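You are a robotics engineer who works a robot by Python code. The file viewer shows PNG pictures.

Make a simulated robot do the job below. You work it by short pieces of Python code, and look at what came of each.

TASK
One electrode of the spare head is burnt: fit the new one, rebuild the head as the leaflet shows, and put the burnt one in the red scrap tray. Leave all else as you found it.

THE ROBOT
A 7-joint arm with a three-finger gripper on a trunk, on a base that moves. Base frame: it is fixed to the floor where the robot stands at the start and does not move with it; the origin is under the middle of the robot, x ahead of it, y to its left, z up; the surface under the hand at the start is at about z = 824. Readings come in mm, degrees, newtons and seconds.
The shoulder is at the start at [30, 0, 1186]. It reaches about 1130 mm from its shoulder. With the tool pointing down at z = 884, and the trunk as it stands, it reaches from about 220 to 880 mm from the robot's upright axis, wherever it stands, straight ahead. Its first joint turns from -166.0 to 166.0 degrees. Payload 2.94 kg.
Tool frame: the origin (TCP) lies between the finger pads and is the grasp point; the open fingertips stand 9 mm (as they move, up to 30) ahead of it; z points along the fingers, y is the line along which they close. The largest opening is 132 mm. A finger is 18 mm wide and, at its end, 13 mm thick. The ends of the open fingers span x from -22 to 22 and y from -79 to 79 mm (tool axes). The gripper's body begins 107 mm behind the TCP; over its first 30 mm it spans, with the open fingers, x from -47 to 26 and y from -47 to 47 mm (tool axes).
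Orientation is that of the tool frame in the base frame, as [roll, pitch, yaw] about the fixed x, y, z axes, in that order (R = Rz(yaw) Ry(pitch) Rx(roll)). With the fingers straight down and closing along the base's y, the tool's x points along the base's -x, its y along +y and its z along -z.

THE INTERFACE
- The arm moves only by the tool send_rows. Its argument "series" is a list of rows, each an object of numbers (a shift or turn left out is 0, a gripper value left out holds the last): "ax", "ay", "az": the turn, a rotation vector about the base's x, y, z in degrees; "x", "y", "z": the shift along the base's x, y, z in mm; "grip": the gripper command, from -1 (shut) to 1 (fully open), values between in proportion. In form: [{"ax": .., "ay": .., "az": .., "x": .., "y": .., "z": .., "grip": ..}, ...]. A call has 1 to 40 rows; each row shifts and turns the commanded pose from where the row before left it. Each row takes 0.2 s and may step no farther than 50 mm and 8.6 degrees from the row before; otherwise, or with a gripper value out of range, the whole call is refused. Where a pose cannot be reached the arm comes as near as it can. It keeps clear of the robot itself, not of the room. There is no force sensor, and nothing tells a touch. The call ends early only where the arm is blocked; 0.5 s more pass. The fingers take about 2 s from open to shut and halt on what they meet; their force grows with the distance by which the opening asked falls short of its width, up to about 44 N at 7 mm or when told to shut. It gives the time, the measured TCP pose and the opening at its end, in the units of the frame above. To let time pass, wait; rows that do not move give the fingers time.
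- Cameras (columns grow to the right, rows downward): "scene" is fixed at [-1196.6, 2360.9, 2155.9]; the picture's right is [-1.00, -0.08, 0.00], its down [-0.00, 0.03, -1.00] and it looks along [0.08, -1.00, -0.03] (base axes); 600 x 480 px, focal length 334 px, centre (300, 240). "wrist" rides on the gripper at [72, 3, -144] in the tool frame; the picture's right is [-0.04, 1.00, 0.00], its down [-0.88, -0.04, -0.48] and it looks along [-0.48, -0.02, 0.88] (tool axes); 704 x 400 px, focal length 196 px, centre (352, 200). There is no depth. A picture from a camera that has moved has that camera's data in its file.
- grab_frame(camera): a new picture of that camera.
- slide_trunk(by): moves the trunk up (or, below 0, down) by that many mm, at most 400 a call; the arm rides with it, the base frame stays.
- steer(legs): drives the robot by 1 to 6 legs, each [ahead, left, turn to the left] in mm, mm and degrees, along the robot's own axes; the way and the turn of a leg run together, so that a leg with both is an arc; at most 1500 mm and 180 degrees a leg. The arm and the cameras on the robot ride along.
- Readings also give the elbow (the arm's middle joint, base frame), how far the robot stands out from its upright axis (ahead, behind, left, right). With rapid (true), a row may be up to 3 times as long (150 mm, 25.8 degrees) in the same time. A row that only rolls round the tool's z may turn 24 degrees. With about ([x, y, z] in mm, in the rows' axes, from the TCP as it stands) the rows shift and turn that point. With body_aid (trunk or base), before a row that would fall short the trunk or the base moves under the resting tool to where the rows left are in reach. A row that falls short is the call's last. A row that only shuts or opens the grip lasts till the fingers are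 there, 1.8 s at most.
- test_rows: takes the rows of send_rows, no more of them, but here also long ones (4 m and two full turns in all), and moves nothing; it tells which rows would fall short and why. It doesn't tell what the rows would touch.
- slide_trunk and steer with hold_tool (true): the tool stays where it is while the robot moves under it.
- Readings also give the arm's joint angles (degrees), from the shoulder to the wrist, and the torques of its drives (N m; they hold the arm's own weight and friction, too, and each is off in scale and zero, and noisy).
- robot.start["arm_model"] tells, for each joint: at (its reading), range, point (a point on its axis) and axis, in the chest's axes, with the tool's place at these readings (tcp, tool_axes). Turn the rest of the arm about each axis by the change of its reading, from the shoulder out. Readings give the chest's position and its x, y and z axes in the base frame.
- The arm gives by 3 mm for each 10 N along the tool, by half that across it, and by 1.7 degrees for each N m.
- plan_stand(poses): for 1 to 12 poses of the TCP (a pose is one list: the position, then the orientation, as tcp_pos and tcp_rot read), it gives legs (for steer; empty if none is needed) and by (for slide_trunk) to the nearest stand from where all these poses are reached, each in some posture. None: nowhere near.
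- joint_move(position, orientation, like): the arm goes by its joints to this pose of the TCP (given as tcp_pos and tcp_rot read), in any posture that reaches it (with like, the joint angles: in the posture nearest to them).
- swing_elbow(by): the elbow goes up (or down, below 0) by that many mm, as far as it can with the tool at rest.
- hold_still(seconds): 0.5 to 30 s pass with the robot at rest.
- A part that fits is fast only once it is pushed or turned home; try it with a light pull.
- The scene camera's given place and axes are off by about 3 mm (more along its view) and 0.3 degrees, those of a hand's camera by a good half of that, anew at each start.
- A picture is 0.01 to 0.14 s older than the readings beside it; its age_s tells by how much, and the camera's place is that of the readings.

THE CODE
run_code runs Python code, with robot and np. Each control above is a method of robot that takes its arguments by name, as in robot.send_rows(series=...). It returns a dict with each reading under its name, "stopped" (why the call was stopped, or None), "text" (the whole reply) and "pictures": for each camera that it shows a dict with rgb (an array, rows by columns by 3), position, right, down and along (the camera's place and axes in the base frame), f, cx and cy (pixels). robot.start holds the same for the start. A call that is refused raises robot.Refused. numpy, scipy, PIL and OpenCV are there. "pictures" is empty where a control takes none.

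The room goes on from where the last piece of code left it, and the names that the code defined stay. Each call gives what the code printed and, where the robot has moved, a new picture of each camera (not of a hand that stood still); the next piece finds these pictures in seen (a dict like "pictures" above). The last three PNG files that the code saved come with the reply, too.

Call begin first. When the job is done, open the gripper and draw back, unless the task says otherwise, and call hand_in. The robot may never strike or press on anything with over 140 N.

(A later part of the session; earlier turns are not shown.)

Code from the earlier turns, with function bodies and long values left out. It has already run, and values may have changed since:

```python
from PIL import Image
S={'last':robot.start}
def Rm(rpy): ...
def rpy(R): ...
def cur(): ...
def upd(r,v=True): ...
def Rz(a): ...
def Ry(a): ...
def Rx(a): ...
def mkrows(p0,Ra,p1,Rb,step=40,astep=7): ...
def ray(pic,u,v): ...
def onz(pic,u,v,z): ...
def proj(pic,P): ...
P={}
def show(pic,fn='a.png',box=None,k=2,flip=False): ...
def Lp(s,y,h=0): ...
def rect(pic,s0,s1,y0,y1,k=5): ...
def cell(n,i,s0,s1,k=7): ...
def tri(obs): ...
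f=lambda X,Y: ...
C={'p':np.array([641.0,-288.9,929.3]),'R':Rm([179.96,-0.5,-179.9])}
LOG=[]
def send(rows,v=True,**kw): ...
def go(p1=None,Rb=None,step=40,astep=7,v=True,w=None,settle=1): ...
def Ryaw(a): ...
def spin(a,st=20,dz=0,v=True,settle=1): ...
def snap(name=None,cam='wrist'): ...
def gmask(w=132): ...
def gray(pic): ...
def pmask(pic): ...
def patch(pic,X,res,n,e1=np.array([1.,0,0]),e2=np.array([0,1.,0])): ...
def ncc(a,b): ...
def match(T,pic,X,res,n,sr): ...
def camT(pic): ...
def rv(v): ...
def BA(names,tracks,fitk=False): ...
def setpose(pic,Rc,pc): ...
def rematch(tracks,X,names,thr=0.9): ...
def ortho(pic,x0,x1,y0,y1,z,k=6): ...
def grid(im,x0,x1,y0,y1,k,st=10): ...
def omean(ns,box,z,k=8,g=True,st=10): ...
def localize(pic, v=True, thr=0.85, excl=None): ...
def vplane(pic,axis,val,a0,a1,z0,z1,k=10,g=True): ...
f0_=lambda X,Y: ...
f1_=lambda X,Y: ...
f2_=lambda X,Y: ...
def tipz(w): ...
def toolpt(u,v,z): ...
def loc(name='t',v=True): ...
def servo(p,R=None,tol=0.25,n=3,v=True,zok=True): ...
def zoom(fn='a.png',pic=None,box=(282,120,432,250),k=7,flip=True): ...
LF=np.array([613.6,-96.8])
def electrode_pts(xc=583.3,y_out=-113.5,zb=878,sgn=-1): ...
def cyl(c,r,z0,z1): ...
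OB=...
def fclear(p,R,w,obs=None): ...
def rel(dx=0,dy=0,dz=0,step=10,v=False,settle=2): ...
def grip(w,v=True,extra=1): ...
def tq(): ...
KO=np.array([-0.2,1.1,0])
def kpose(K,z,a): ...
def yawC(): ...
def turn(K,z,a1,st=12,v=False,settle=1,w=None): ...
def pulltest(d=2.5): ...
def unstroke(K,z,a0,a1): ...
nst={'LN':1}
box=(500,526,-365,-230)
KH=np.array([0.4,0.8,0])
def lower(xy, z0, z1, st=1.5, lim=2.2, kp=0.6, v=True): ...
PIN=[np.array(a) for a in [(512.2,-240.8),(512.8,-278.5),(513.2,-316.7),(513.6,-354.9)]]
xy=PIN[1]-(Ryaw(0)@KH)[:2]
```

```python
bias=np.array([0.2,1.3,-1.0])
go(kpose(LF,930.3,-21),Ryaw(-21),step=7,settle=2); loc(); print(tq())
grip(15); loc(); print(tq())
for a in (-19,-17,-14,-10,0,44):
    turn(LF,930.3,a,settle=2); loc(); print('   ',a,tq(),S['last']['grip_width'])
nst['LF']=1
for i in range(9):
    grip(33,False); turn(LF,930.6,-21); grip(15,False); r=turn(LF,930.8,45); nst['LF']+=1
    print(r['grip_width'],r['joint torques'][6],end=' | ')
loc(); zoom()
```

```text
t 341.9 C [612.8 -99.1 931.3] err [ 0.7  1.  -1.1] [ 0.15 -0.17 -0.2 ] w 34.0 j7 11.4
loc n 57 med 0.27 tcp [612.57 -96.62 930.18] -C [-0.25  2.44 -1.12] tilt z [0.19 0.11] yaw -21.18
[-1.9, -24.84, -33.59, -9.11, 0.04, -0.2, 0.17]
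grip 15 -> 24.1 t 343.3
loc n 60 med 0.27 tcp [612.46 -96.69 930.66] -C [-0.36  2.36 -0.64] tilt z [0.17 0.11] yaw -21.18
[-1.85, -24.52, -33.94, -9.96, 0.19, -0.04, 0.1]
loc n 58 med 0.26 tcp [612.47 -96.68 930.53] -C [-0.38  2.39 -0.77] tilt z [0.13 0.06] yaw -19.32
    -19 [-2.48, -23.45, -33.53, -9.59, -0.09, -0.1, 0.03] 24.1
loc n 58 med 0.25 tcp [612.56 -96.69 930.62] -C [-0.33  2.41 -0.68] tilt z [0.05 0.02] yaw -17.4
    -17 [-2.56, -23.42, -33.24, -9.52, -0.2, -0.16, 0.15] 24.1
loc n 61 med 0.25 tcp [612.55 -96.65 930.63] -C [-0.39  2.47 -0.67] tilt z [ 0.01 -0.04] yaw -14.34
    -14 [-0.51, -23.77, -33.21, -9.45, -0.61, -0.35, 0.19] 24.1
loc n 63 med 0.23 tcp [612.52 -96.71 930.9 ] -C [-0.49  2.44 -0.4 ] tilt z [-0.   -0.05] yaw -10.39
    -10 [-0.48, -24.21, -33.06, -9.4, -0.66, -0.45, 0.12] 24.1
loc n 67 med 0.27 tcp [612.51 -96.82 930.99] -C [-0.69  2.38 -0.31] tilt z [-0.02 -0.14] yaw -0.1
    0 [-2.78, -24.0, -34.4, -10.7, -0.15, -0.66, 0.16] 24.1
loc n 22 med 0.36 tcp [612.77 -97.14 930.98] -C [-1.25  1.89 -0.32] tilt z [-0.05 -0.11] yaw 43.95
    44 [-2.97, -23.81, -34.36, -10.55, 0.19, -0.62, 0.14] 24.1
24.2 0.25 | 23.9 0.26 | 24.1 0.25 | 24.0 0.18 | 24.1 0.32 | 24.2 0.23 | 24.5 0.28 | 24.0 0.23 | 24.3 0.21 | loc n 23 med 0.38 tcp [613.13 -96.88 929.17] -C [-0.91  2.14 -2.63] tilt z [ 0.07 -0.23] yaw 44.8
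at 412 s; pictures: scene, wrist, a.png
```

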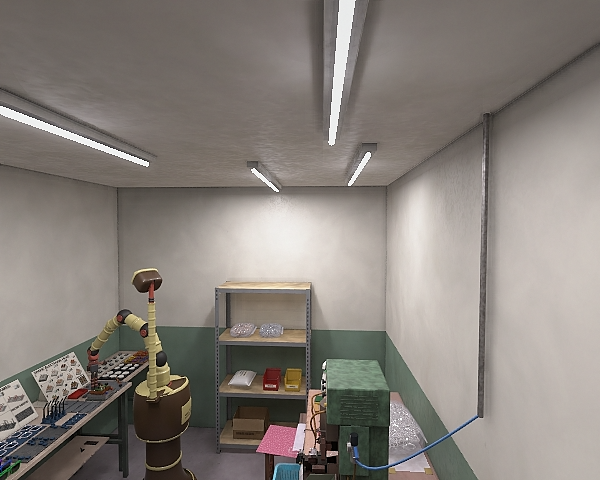

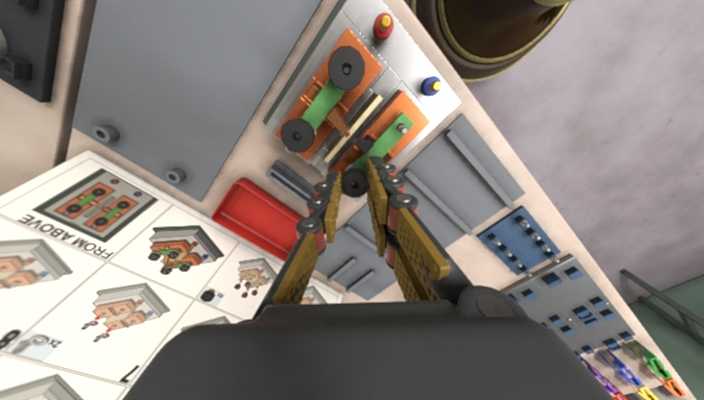

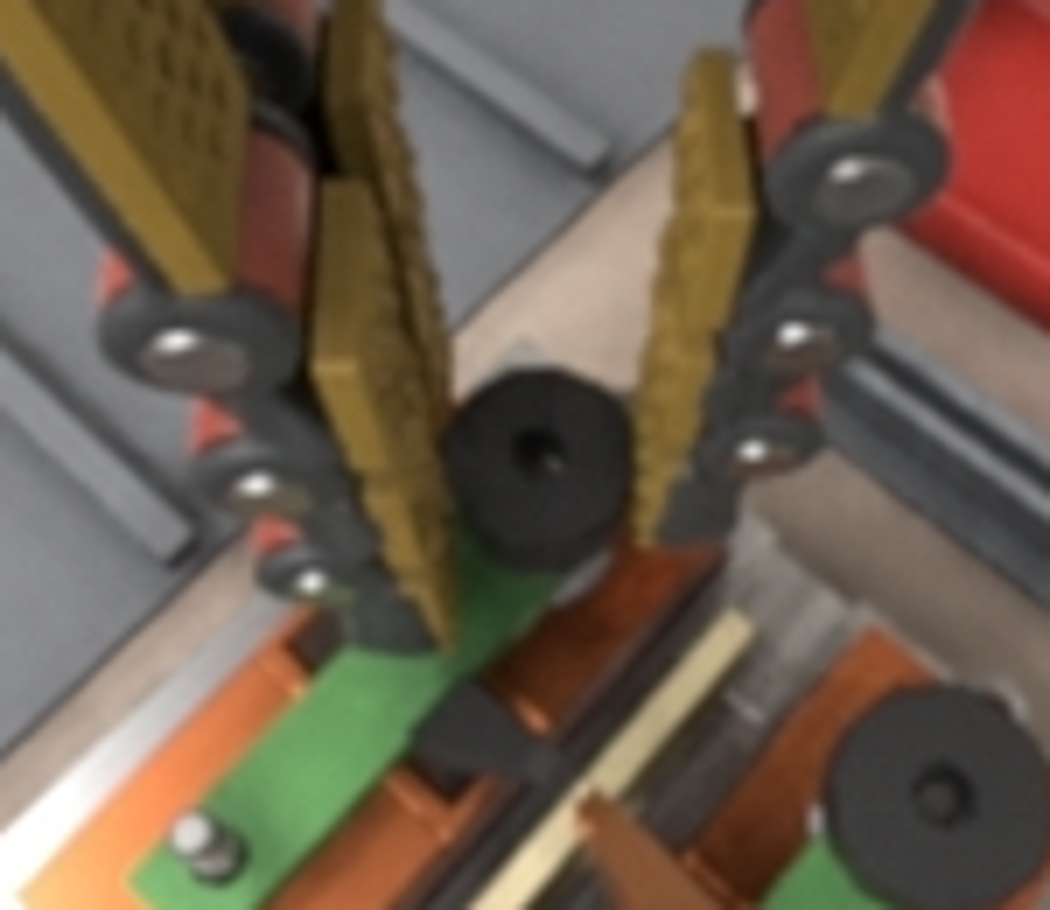

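```python
bias=np.array([-0.4,1.7,-1.3])
for i in range(8):
    grip(33,False); turn(LF,931.8,-21); grip(15,False); r=turn(LF,932,45); nst['LF']+=1
    print(r['grip_width'],r['joint torques'][6],end=' | ')
print()
for i in range(7):
    d_=unstroke(LF,932.5,-21,45); nst['LF']+=1
    if d_>1.2: print('free'); break
    rel(dz=-2.5)
print(nst); zoom()
```

```text
24.4 0.18 | 24.2 0.32 | 24.4 0.11 | 23.8 0.23 | 24.5 0.28 | 24.0 0.24 | 24.4 0.23 | 24.4 0.19 | 
stroke: z 932.67 -> 933.19 pull [0.03 0.04 0.12] xy [613.93 -97.18] w 24.4 24.4 tq7 0.2 t 476.4
stroke: z 931.66 -> 932.06 pull [ 0.07 -0.16  0.06] xy [613.12 -96.52] w 24.5 24.5 tq7 0.25 t 484.8
stroke: z 931.25 -> 931.74 pull [0.1  0.02 0.04] xy [614.23 -96.89] w 24.4 24.4 tq7 0.2 t 493.4
stroke: z 931.03 -> 931.63 pull [ 0.13 -0.28  2.42] xy [613.49 -96.65] w 24.6 24.6 tq7 0.21 t 501.7
free
{'LN': 22, 'LF': 22}
at 502 s; pictures: scene, wrist, a.png
```

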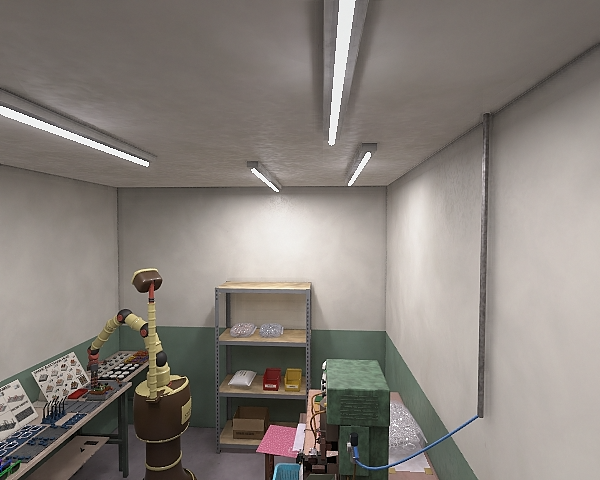

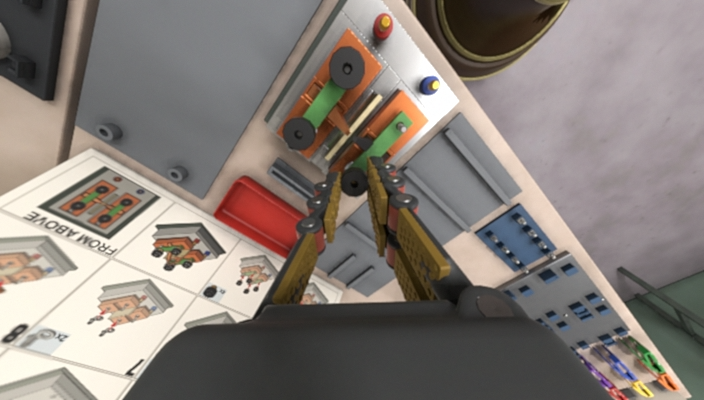

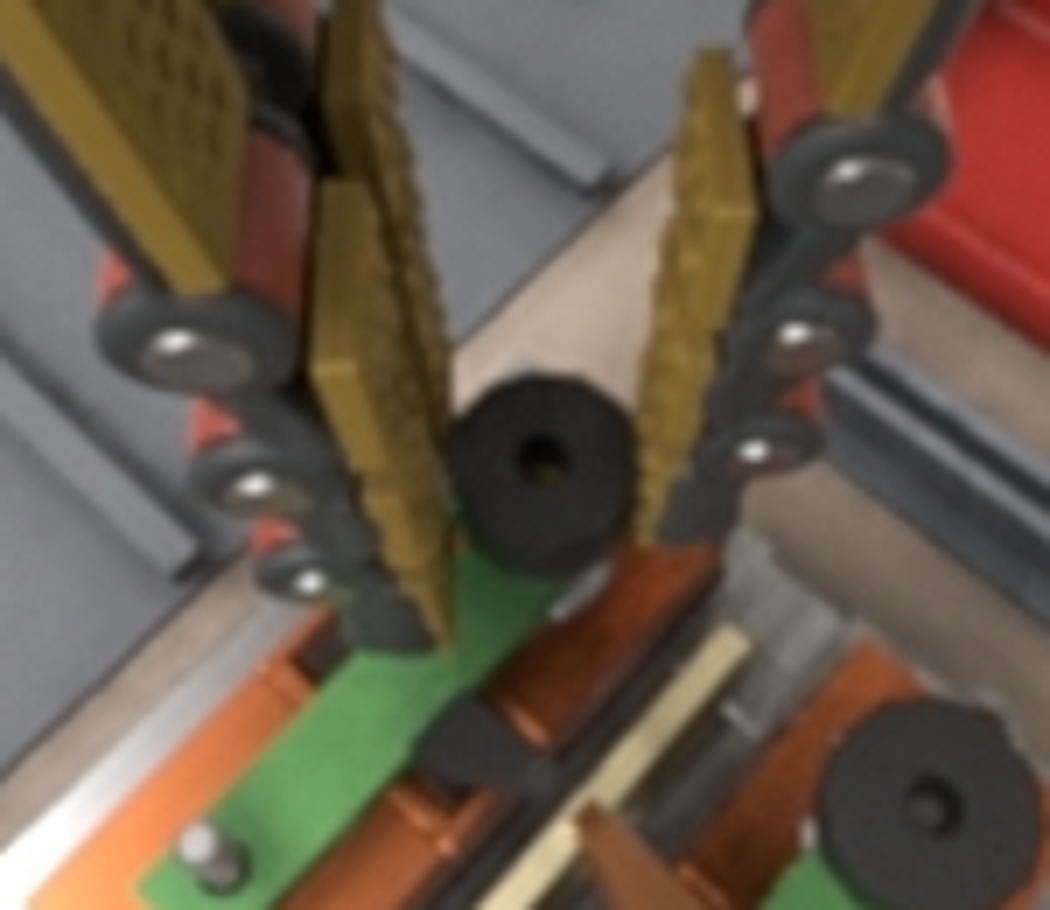

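```python
for dz in (3,4,6,16):
    rel(dz=dz,step=2.5); loc()
zoom('b.png')
rel(dz=25); go([560,-250,985],Ryaw(0))
KH=toolpt(432-541/7,250-458/7,16.0); print(KH)
PIN[3]=np.array([513.0,-355.0])
xy=PIN[3]-(Ryaw(0)@KH)[:2]
go([*xy,960]); go([xy[0],xy[1]-0.5,890],step=20); go([xy[0],xy[1]-0.5,875],step=6,settle=2); servo([*xy,872],zok=False,tol=0.35,n=4)
lower(xy,C['p'][2],858,lim=1.6); zoom()
```

```text
loc n 22 med 0.37 tcp [614.02 -96.9  937.39] -C [-0.61  2.52 -1.91] tilt z [0.2  0.05] yaw 44.87
loc n 24 med 0.29 tcp [613.95 -96.84 941.21] -C [-0.68  2.58 -2.09] tilt z [0.21 0.05] yaw 44.86
loc n 25 med 0.24 tcp [613.52 -96.63 947.57] -C [-1.11  2.79 -1.73] tilt z [0.24 0.04] yaw 44.86
loc n 25 med 0.34 tcp [614.12 -97.96 963.72] -C [-0.52  1.46 -1.58] tilt z [0.22 0.07] yaw 44.86
t 510.5 C [ 560. -250.  985.] err [ 0.3  0.7 -2.5] [-0.  -0.1 -0.1] w 24.6 j7 -25.3
[ 0.83038137  0.21632236 16.        ]
t 511.8 C [ 513.8 -355.2  960. ] err [ 1.9  1.9 -5.1] [-0.1 -0.1 -0. ] w 24.6 j7 -36.4
t 513.1 C [ 513.8 -355.7  890. ] err [ 0.2  4.  -0.6] [-0.  -0.1 -0.1] w 24.6 j7 -36.4
t 514.2 C [ 513.8 -355.7  875. ] err [ 0.5  1.9 -1.7] [-0.  -0.1 -0.1] w 24.6 j7 -36.4
servo 4 at [ 514.33 -355.52  873.36] err [ 0.5 -0.3 -0. ] rot [-0. -0. -0.] C [ 514.56 -356.67  875.  ]
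z 872.3 lag -1.2 xy err [ 0.25 -0.17] Cxy [ 0.42 -1.27] tq [-26.24, -33.88, -8.57]
z 870.87 lag -1.13 xy err [-0.15 -0.  ] Cxy [ 0.42 -1.27] tq [-25.9, -33.9, -8.65]
z 868.67 lag -1.83 xy err [ 0.04 -0.18] Cxy [ 0.42 -1.27] tq [-25.84, -33.27, -8.3]
z 868.01 lag -0.99 xy err [ 0.03 -0.21] Cxy [ 0.42 -1.27] tq [-25.46, -33.21, -8.15]
z 866.14 lag -1.36 xy err [ 0.18 -0.62] Cxy [ 0.42 -1.27] tq [-25.97, -33.62, -8.42]
z 864.47 lag -1.53 xy err [ 0.25 -0.53] Cxy [ 0.42 -0.89] tq [-25.61, -33.34, -8.74]
z 862.85 lag -1.65 xy err [-0.   0.3] Cxy [ 0.42 -0.58] tq [-26.17, -33.01, -7.89]
z 861.63 lag -1.37 xy err [ 0.21 -0.29] Cxy [ 0.42 -0.76] tq [-25.65, -34.13, -8.97]
z 860.94 lag -0.56 xy err [ 0.31 -0.48] Cxy [ 0.42 -0.76] tq [-24.51, -32.47, -8.44]
z 860.84 lag 0.84 xy err [ 0.26 -0.48] Cxy [ 0.24 -0.47] tq [-22.8, -30.76, -8.05]
z 860.81 lag 2.31 xy err [ 0.31 -0.44] Cxy [ 0.24 -0.18] tq [-22.1, -29.66, -8.04]
at 525 s; pictures: scene, wrist, b.png, a.png
```

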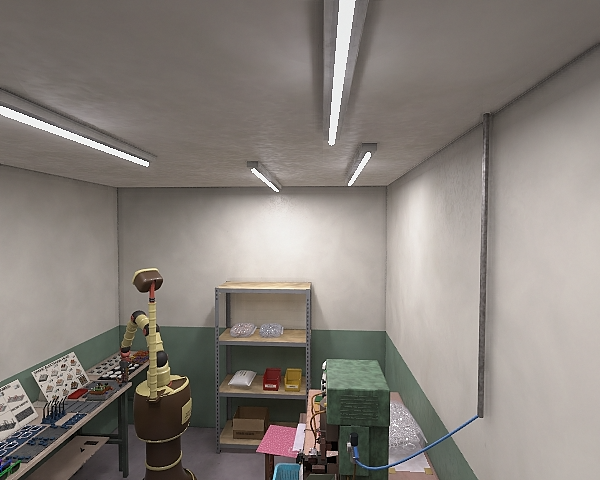

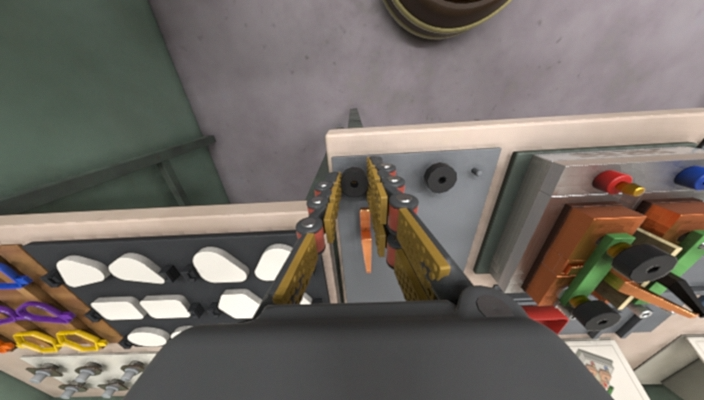

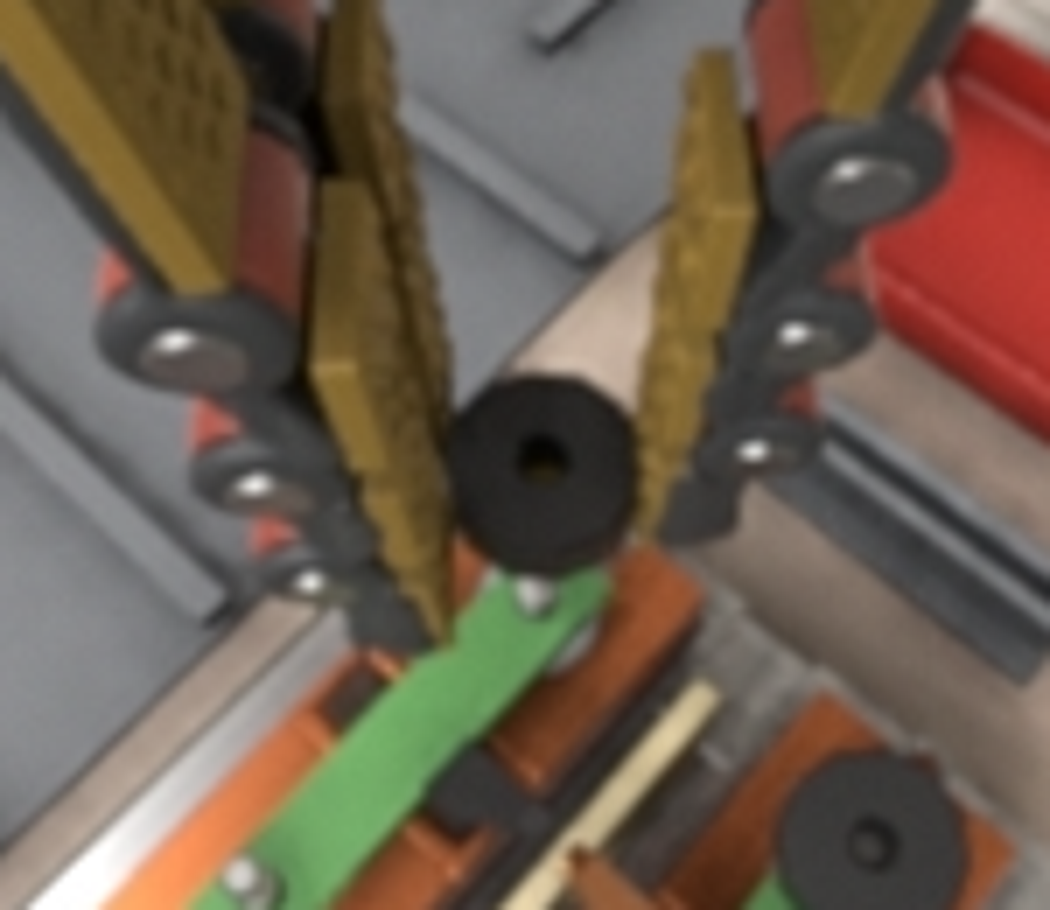

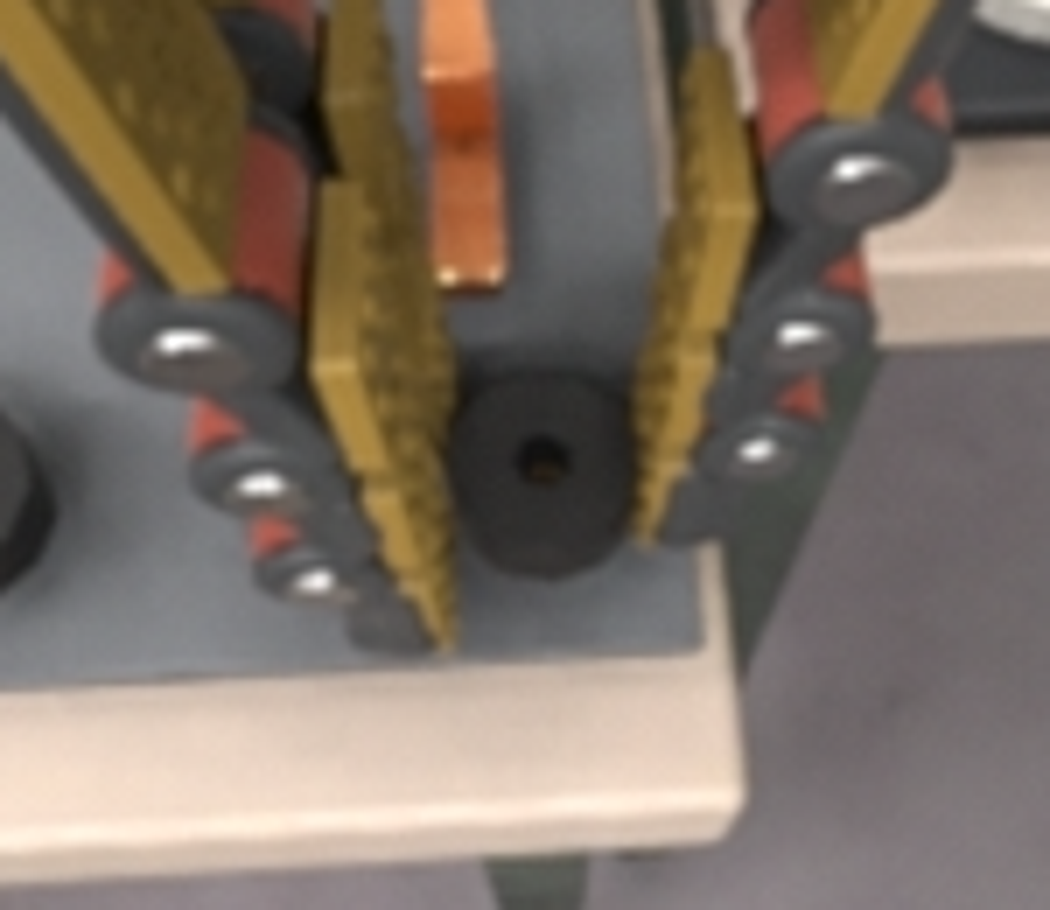

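```python
rel(dz=2.8); grip(34); rel(dz=35,step=10); loc('park2')
go([540,-330,985],w=132); go([583,-97,985])
for i,a in enumerate([0,-60,-120,60,120]):
    go([583,-97,950],Ryaw(a),settle=2); loc(f'd{i}')
go([583,-97,975],Ryaw(0))
go([740,0,950],Ryaw(0),settle=2); loc('m0'); show(P['m0'],'b.png',(230,0,530,200),4,True)
ns=[f'd{i}' for i in range(5)]
box=(530,645,-125,-72)
Image.fromarray(np.hstack([omean(ns,box,z,8,st=5) for z in (908,890.5,884)])).save('a.png')
```

```text
grip 34 -> 34.4 t 526.6
loc n 27 med 0.45 tcp [ 514.24 -354.78  894.34] -C [ 0.17  0.62 -1.96] tilt z [0.09 0.02] yaw -0.09
t 529.7 C [ 540. -330.  985.] err [ 0.8  1.7 -1.3] [-0.  0.  0.] w 131.3 j7 -33.1
t 532.2 C [583. -97. 985.] err [-1.4  2.9 -2.6] [-0.1  0.   0. ] w 131.3 j7 -9.8
t 533.3 C [583. -97. 950.] err [ 0.4  3.3 -2.4] [-0.1  0.   0. ] w 131.3 j7 -9.7
loc n 81 med 0.22 tcp [581.51 -93.74 947.2 ] -C [-1.49  3.26 -2.8 ] tilt z [ 0.12 -0.06] yaw -0.04
t 535.5 C [583. -97. 950.] err [-0.2  1.4 -0.7] [-0.19  0.12 -0.1 ] w 131.3 j7 50.6
loc n 25 med 0.19 tcp [582.27 -95.44 948.71] -C [-0.73  1.56 -1.29] tilt z [-0.12 -0.19] yaw -60.05
t 538.0 C [583. -97. 950.] err [-0.2  1.1 -2.7] [-0.04  0.14 -0.2 ] w 131.3 j7 110.3
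loc n 18 med 0.54 tcp [583.4  -95.74 948.04] -C [ 0.4   1.26 -1.96] tilt z [-0.09 -0.05] yaw -120.23
t 540.5 C [583. -97. 950.] err [-0.4 -1.1  0.1] [2.700e-01 1.000e-02 1.173e+02] w 131.3 j7 172.5
loc n 33 med 0.58 tcp [583.35 -96.58 947.94] -C [ 0.35  0.42 -2.06] tilt z [-0.19  0.14] yaw 177.18
t 542.8 C [583. -97. 950.] err [ 0.6  1.9 -1.9] [  0.12  -0.12 117.5 ] w 131.3 j7 112.4
loc n 21 med 0.36 tcp [583.35 -95.47 948.17] -C [ 0.35  1.53 -1.83] tilt z [0.01 0.11] yaw -122.42
t 545.4 C [583. -97. 975.] err [ -0.6   0.6 -14.6] [  0.44  -0.78 176.6 ] w 131.3 j7 172.5
t 547.8 C [740.   0. 950.] err [-105.1  -64.6    1.4] [ -0.21  -2.94 177.78] w 131.3 j7 172.8
loc n 16 med 0.34 tcp [635.77 -65.44 952.49] -C [-104.23  -65.44    2.49] tilt z [0.17 1.86] yaw 177.85
at 548 s; pictures: scene, wrist, b.png, a.png
```

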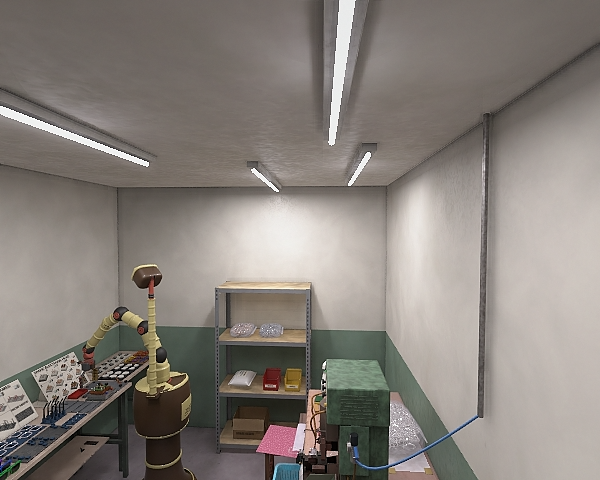

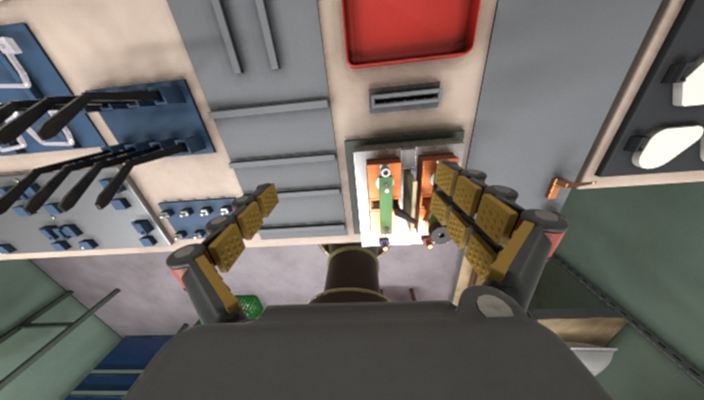

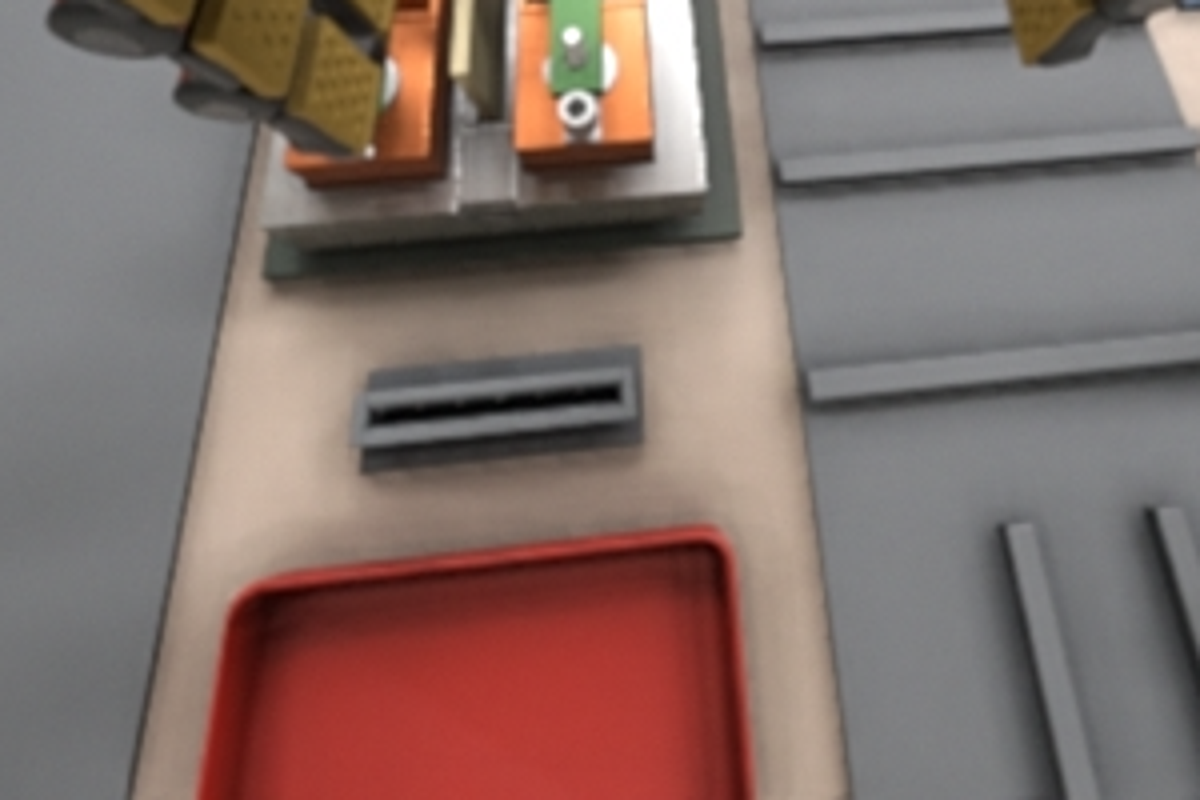

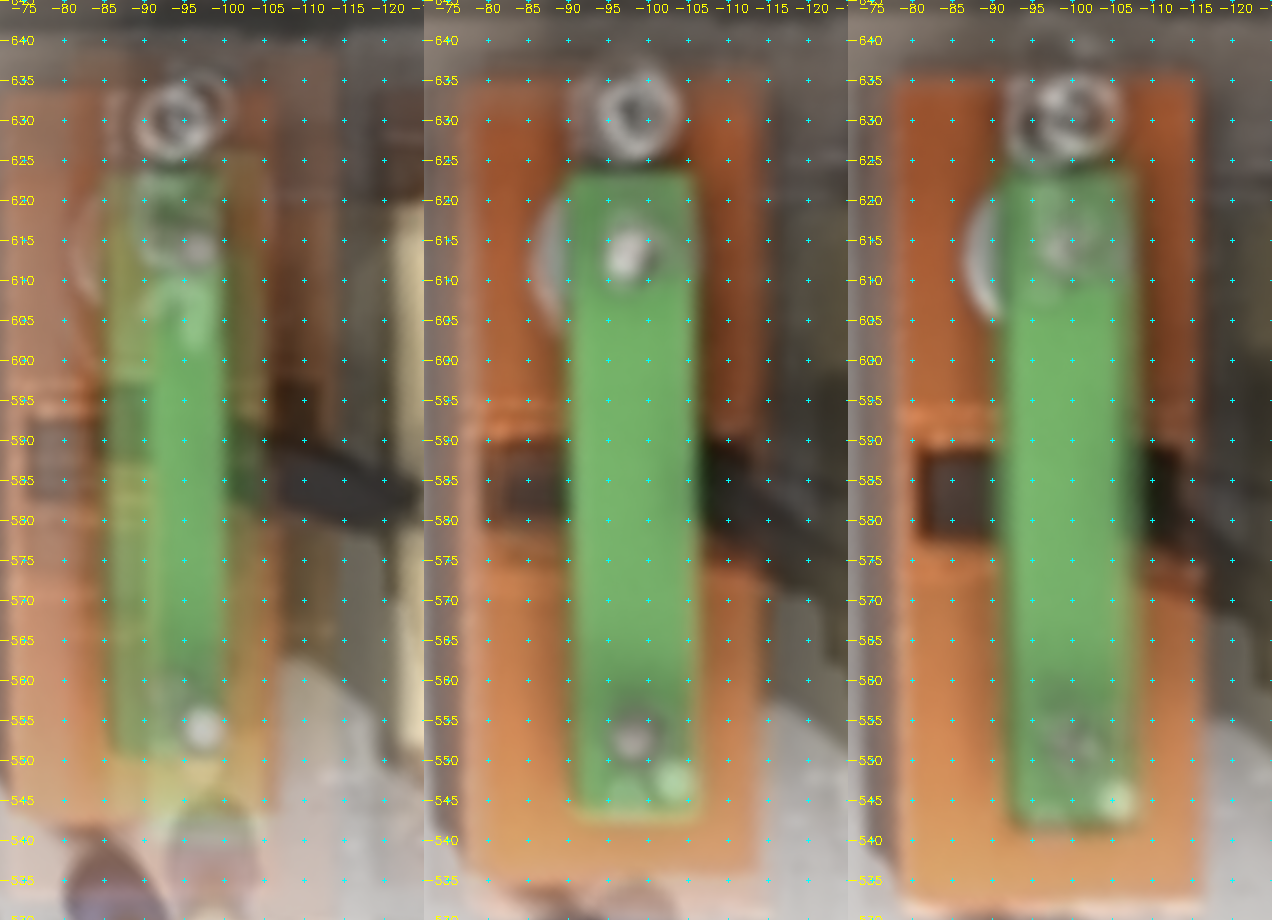

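```python
print(S['last']['text'])
_send=send
def send(rows,v=True,**kw):
    r=_send(rows,v,**kw)
    _,_,e,er,_,_=LOG[-1]
    if np.linalg.norm(e)>12 or np.linalg.norm(er)>4 or 'short' in r['text']:
        print(r['text']); raise RuntimeError('pose off the command')
    return r
def resync():
    p,R=cur(); C['p']=p.copy(); C['R']=R.copy()
r=robot.hold_still(seconds=0.5); S['last']=r; resync()
send([dict(z=10),dict(z=10),dict(z=10),dict(x=0),dict(x=0)])
print(S['last']['text'])
```

```text
time: 547.8
tcp_pos: [634.9, -64.6, 951.4]
tcp_rot: [-178.1, -0.1, -2.2]
grip_width: 131.3
joint angles: [7.1, 26.3, 27.6, 85.7, 3.0, 40.2, 172.8]
joint torques: [-2.43, -25.75, -34.23, -9.94, -0.08, -0.12, 0.25]
elbow: [330.9, -38.3, 1510.5]
out of reach, approached as far as the arm can: row 2 (row 2: joint 7 at its end (1 is at the shoulder); short by 14.0 mm and 2.0 degrees)
joints allow a turn about the tool's z of: [0.0, -340.0]
trunk travel left (down, up): [-277.0, 263.0]
robot x, y, heading: [-2.1, -0.7, -0.1]
stands out: [731.0, 270.0, 272.0, 270.0]
chest position: [6.8, 0.3, 1211.6]
chest axes: [[1.0, 0.0, -0.0054], [0.0, 1.0, -0.0003], [0.0054, 0.0003, 1.0]]
t 550.2 C [635.  -64.5 981.5] err [-0.3 -1.4  0.8] [-0.  -0.1 -0. ] w 131.3 j7 173.0
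time: 550.2
tcp_pos: [634.7, -65.9, 982.3]
tcp_rot: [-178.1, -0.2, -2.2]
grip_width: 131.3
joint angles: [7.1, 23.9, 26.6, 86.5, 2.8, 42.9, 173.0]
joint torques: [-2.09, -25.63, -33.82, -9.8, -0.05, -0.22, 0.22]
elbow: [317.1, -31.3, 1528.8]
joints allow a turn about the tool's z of: [0.0, -340.0]
trunk travel left (down, up): [-277.0, 263.0]
robot x, y, heading: [-2.1, -0.7, -0.1]
stands out: [729.0, 270.0, 272.0, 270.0]
chest position: [6.6, 0.3, 1211.7]
chest axes: [[1.0, 0.0, -0.0052], [0.0, 1.0, -0.0003], [0.0052, 0.0003, 1.0]]
at 550 s; pictures: scene, wrist
```

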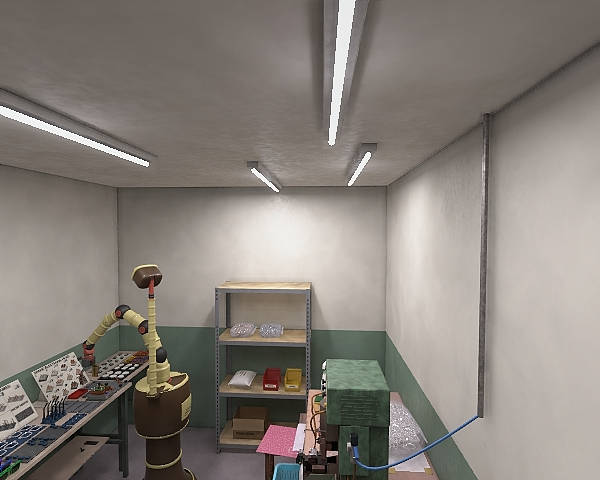

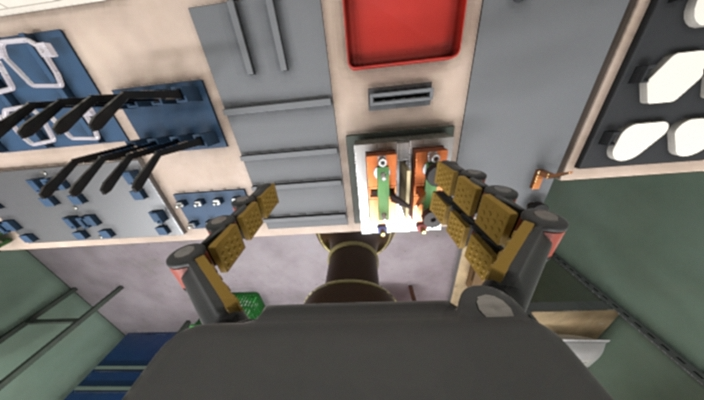

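```python
spin(182); go([583,-97,985],Ryaw(0))
for i,a in [(5,60),(6,120)]:
    go([583,-97,952],Ryaw(a),settle=2); loc(f'd{i}')
go([583,-97,985],Ryaw(30))
go([700,-20,985],Ryaw(0)); go([740,0,950],Ryaw(0),settle=2); loc('m1'); show(P['m1'],'b.png',(230,0,530,200),4,True)
ns=[f'd{i}' for i in (0,1,2,3,5,6)]
box=(535,640,-115,-80)
Image.fromarray(np.hstack([omean(ns,box,z,10,st=5) for z in (909,906,890.5,884)])).save('a.png')
Image.fromarray(np.hstack([omean([n],(500,830,-60,90),831,3,st=20) for n in ('m1','m0','c0')])).save('c.png')
```

```text
t 552.6 C [635.  -64.5 981.5] err [ 0.  -1.4  0.9] [-0.  -0.   0.5] w 131.3 j7 -3.6
t 553.7 C [583. -97. 985.] err [-0.4 -1.8  2.9] [-0.1  0.2  0.2] w 131.3 j7 -10.4
t 556.0 C [583. -97. 952.] err [-2.2 -1.5  2.3] [-0.17  0.1   0.3 ] w 131.3 j7 -70.4
loc n 34 med 0.2 tcp [581.22 -97.79 953.5 ] -C [-1.78 -0.79  1.5 ] tilt z [-0.08 -0.14] yaw 60.37
t 558.3 C [583. -97. 952.] err [-0.5 -2.1  1.3] [-0.27  0.07  0.1 ] w 131.3 j7 -129.9
loc n 39 med 0.37 tcp [582.57 -97.31 952.99] -C [-0.43 -0.31  0.99] tilt z [-0.1  -0.24] yaw 120.19
t 561.4 C [583. -97. 985.] err [-1.6 -0.3  1.2] [-0.4  -0.11 -0.2 ] w 131.3 j7 -39.7
t 563.8 C [700. -20. 985.] err [-0.5 -2.1  1.5] [0.1 0.2 0.4] w 131.3 j7 -2.4
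t 565.1 C [740.   0. 950.] err [-1.3  0.5  1. ] [-0.   0.3  0.4] w 131.3 j7 -0.6
loc n 11 med 0.79 tcp [7.3907e+02 3.0000e-01 9.5101e+02] -C [-0.93  0.3   1.01] tilt z [-0.29 -0.03] yaw 0.4
at 565 s; pictures: scene, wrist, b.png, a.png, c.png
```

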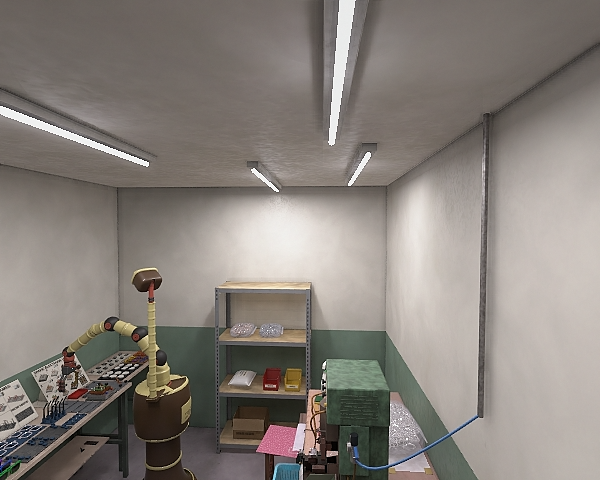

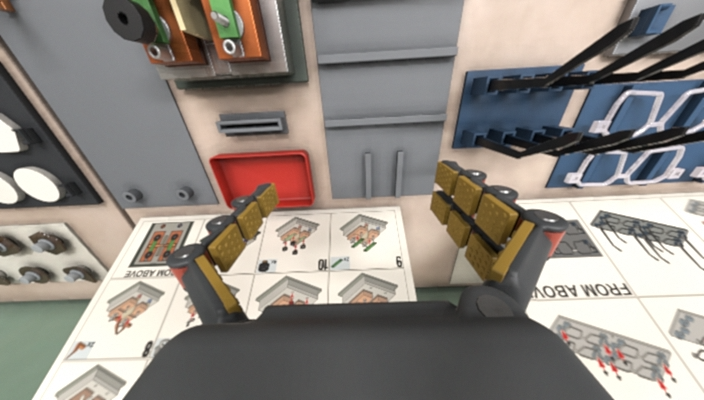

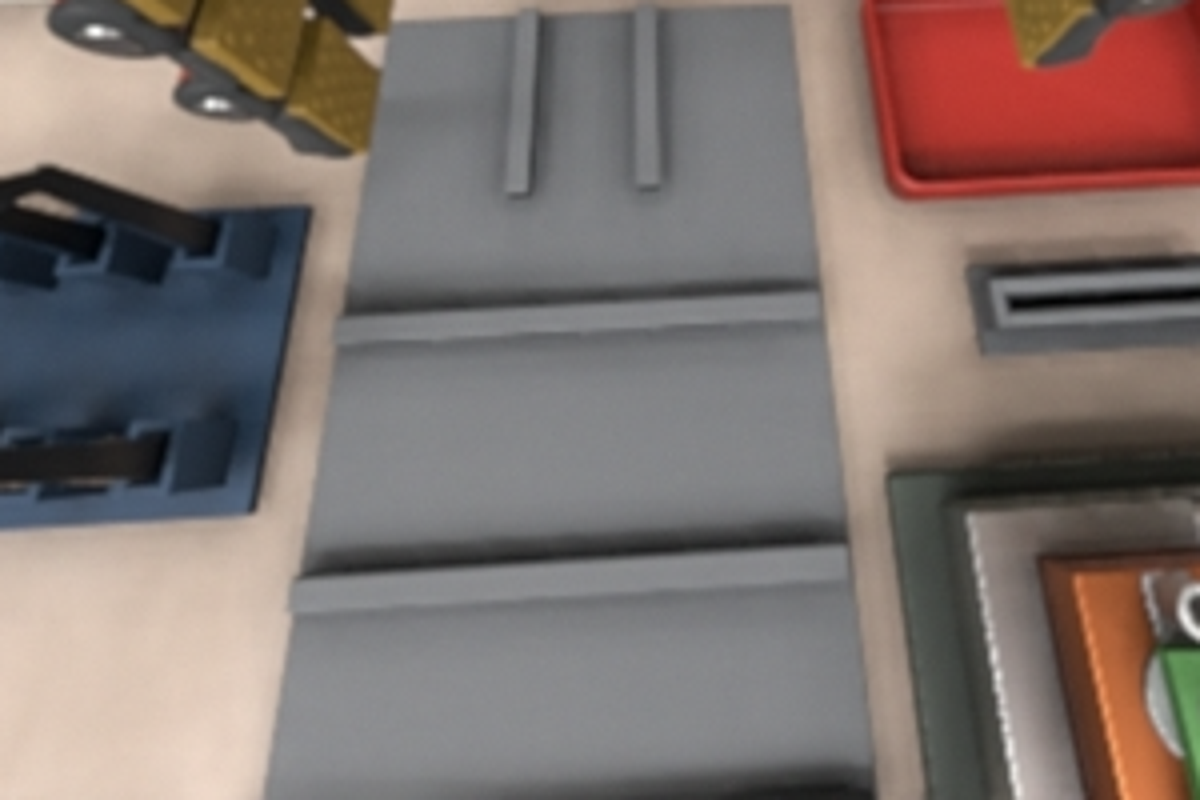

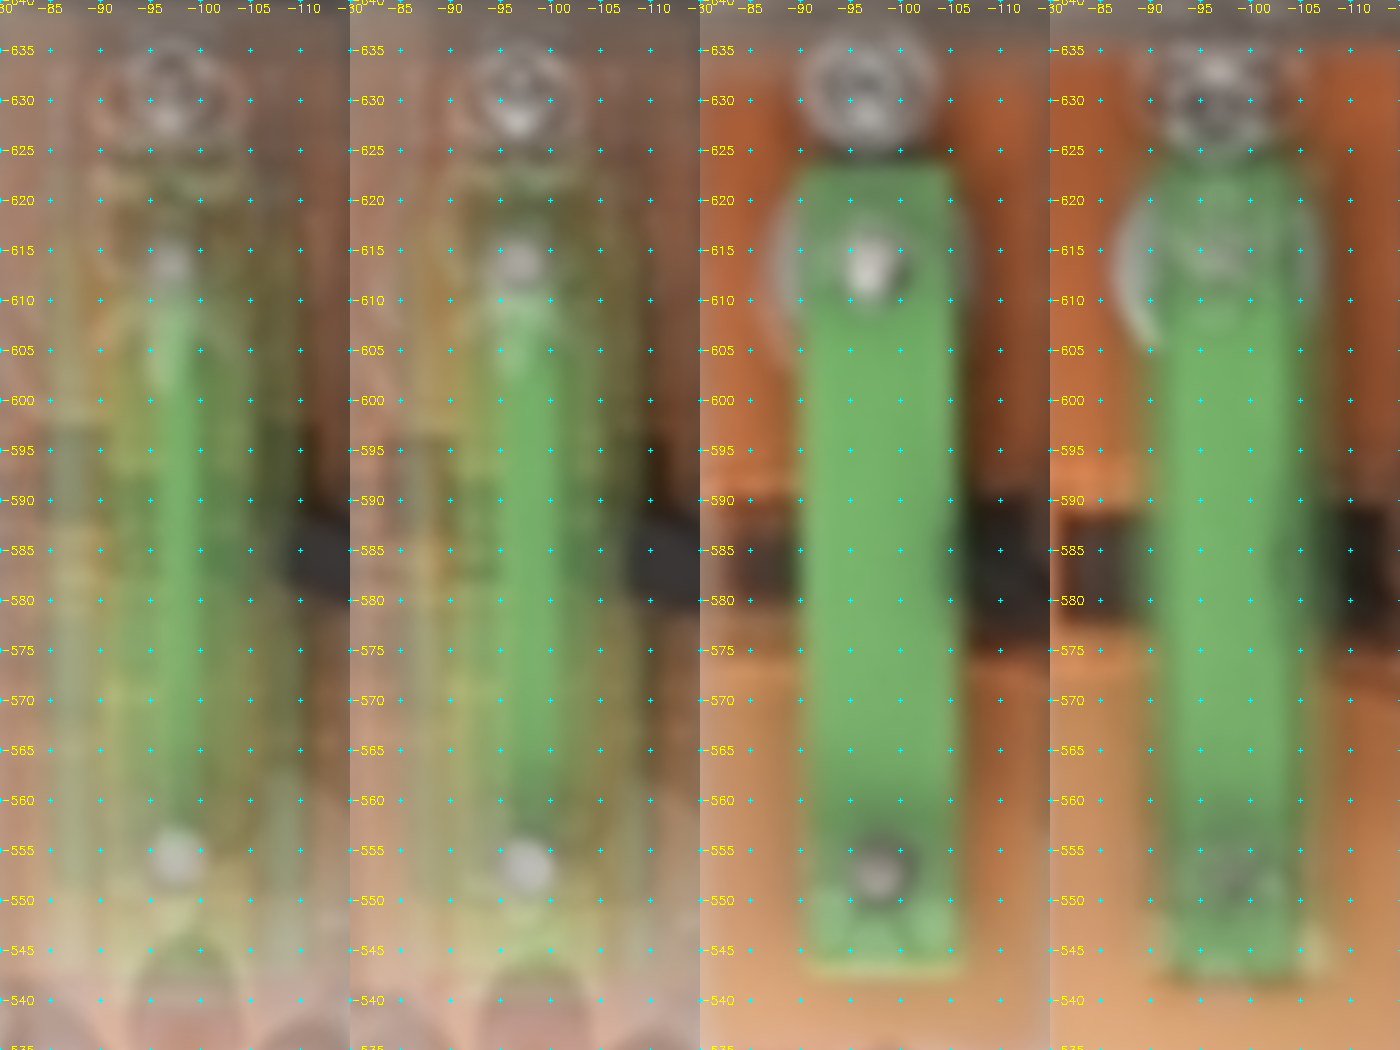

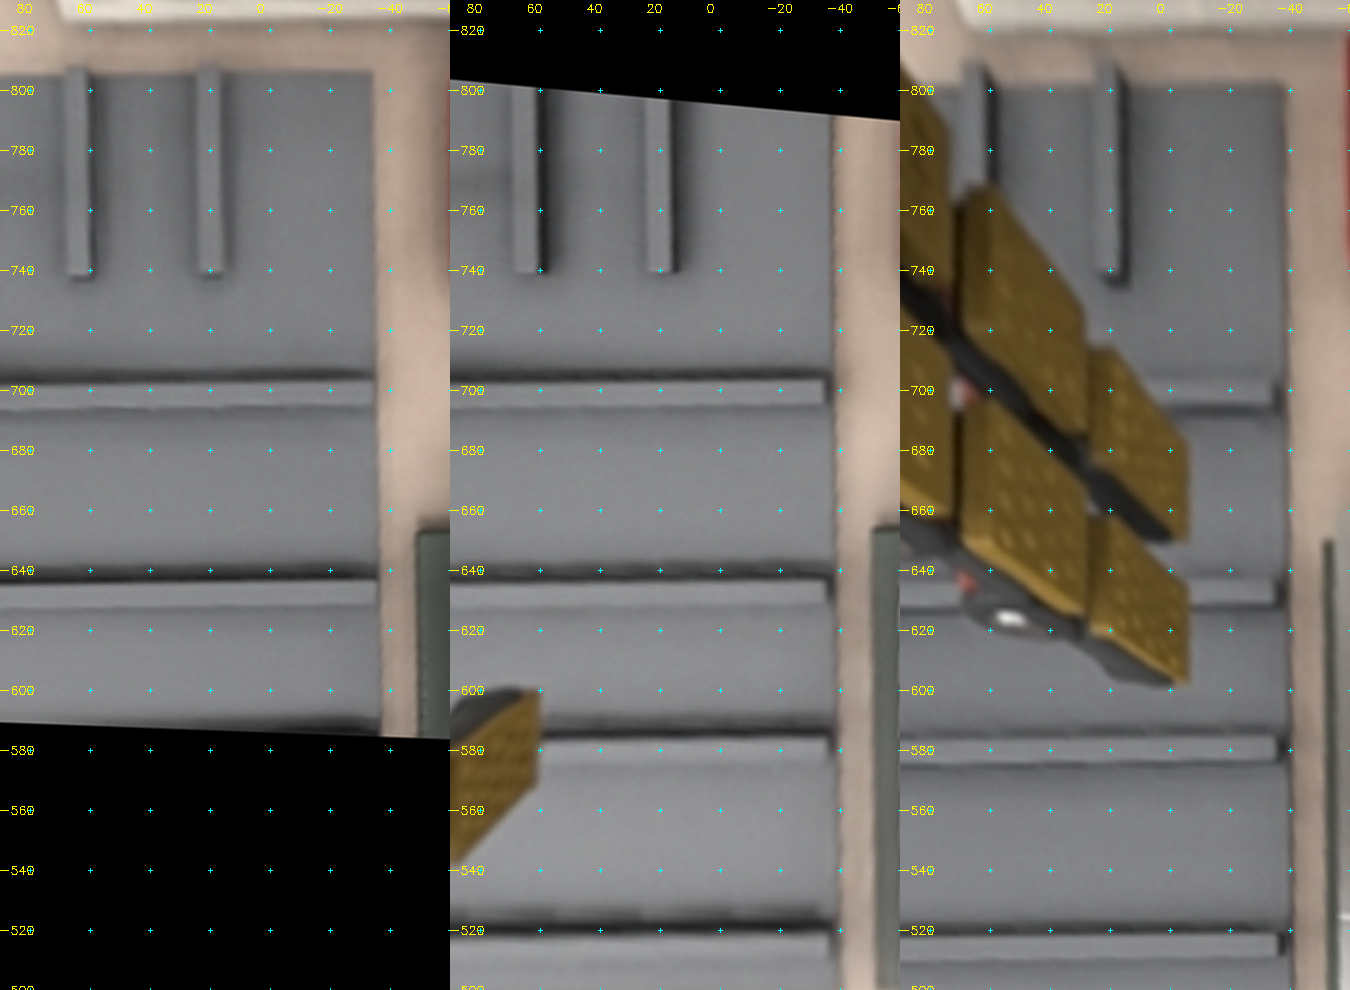

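```python
es=np.array([l[2] for l in LOG[-7:]]); C['p']=C['p']+es.mean(0); print(es.mean(0))
C['R']=C['R']@rv([0.05,0.2,-0.25])
SN=np.array([553.3,-97.6]);SF=np.array([613.6,-96.9]); HY=np.degrees(np.arctan2(*(SF-SN)[::-1])); print(HY)
G=np.array([563.5,-97.9,912.8])
OB['el']=electrode_pts(583.4,-113.5)
print(fclear(G,Ryaw(HY),22))
go([700,-20,985],w=22); go([*G[:2],985],Ryaw(HY)); go([*G[:2],945],step=15,settle=2); servo([*G[:2],945],Ryaw(HY),tol=0.5,n=2)
rel(dz=-20,step=7); servo([*G[:2],925],Ryaw(HY),tol=0.5,n=2); zoom('b.png')
```

```text
[-0.92857143 -1.24285714  1.58571429]
0.6650952602726705
{'el': np.float64(3.7), 'er': np.float64(6.8), 'plate': np.float64(2.0), 'RN': np.float64(16.6), 'RF': np.float64(35.6), 'lug': np.float64(41.8)}
t 566.6 C [700. -20. 985.] err [-0.5  3.  -0.6] [0.05 0.   0.05] w 38.7 j7 -1.9
t 568.2 C [563.5 -97.9 985. ] err [ 1.1 -0.6  1.1] [ 0.2  -0.2  -0.36] w 22.4 j7 -11.2
t 569.9 C [563.5 -97.9 945. ] err [ 0.7 -0.4 -0.1] [ 0.1  -0.2  -0.36] w 22.4 j7 -11.0
servo 2 at [562.87 -98.16 945.03] err [-0.63 -0.26  0.03] rot [0.03 0.03 0.19] C [563.25 -99.37 946.06]
servo 1 at [563.15 -98.04 924.53] err [-0.35 -0.14 -0.47] rot [0.   0.03 0.2 ] C [563.15 -98.05 925.89]
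at 573 s; pictures: scene, wrist, b.png
```

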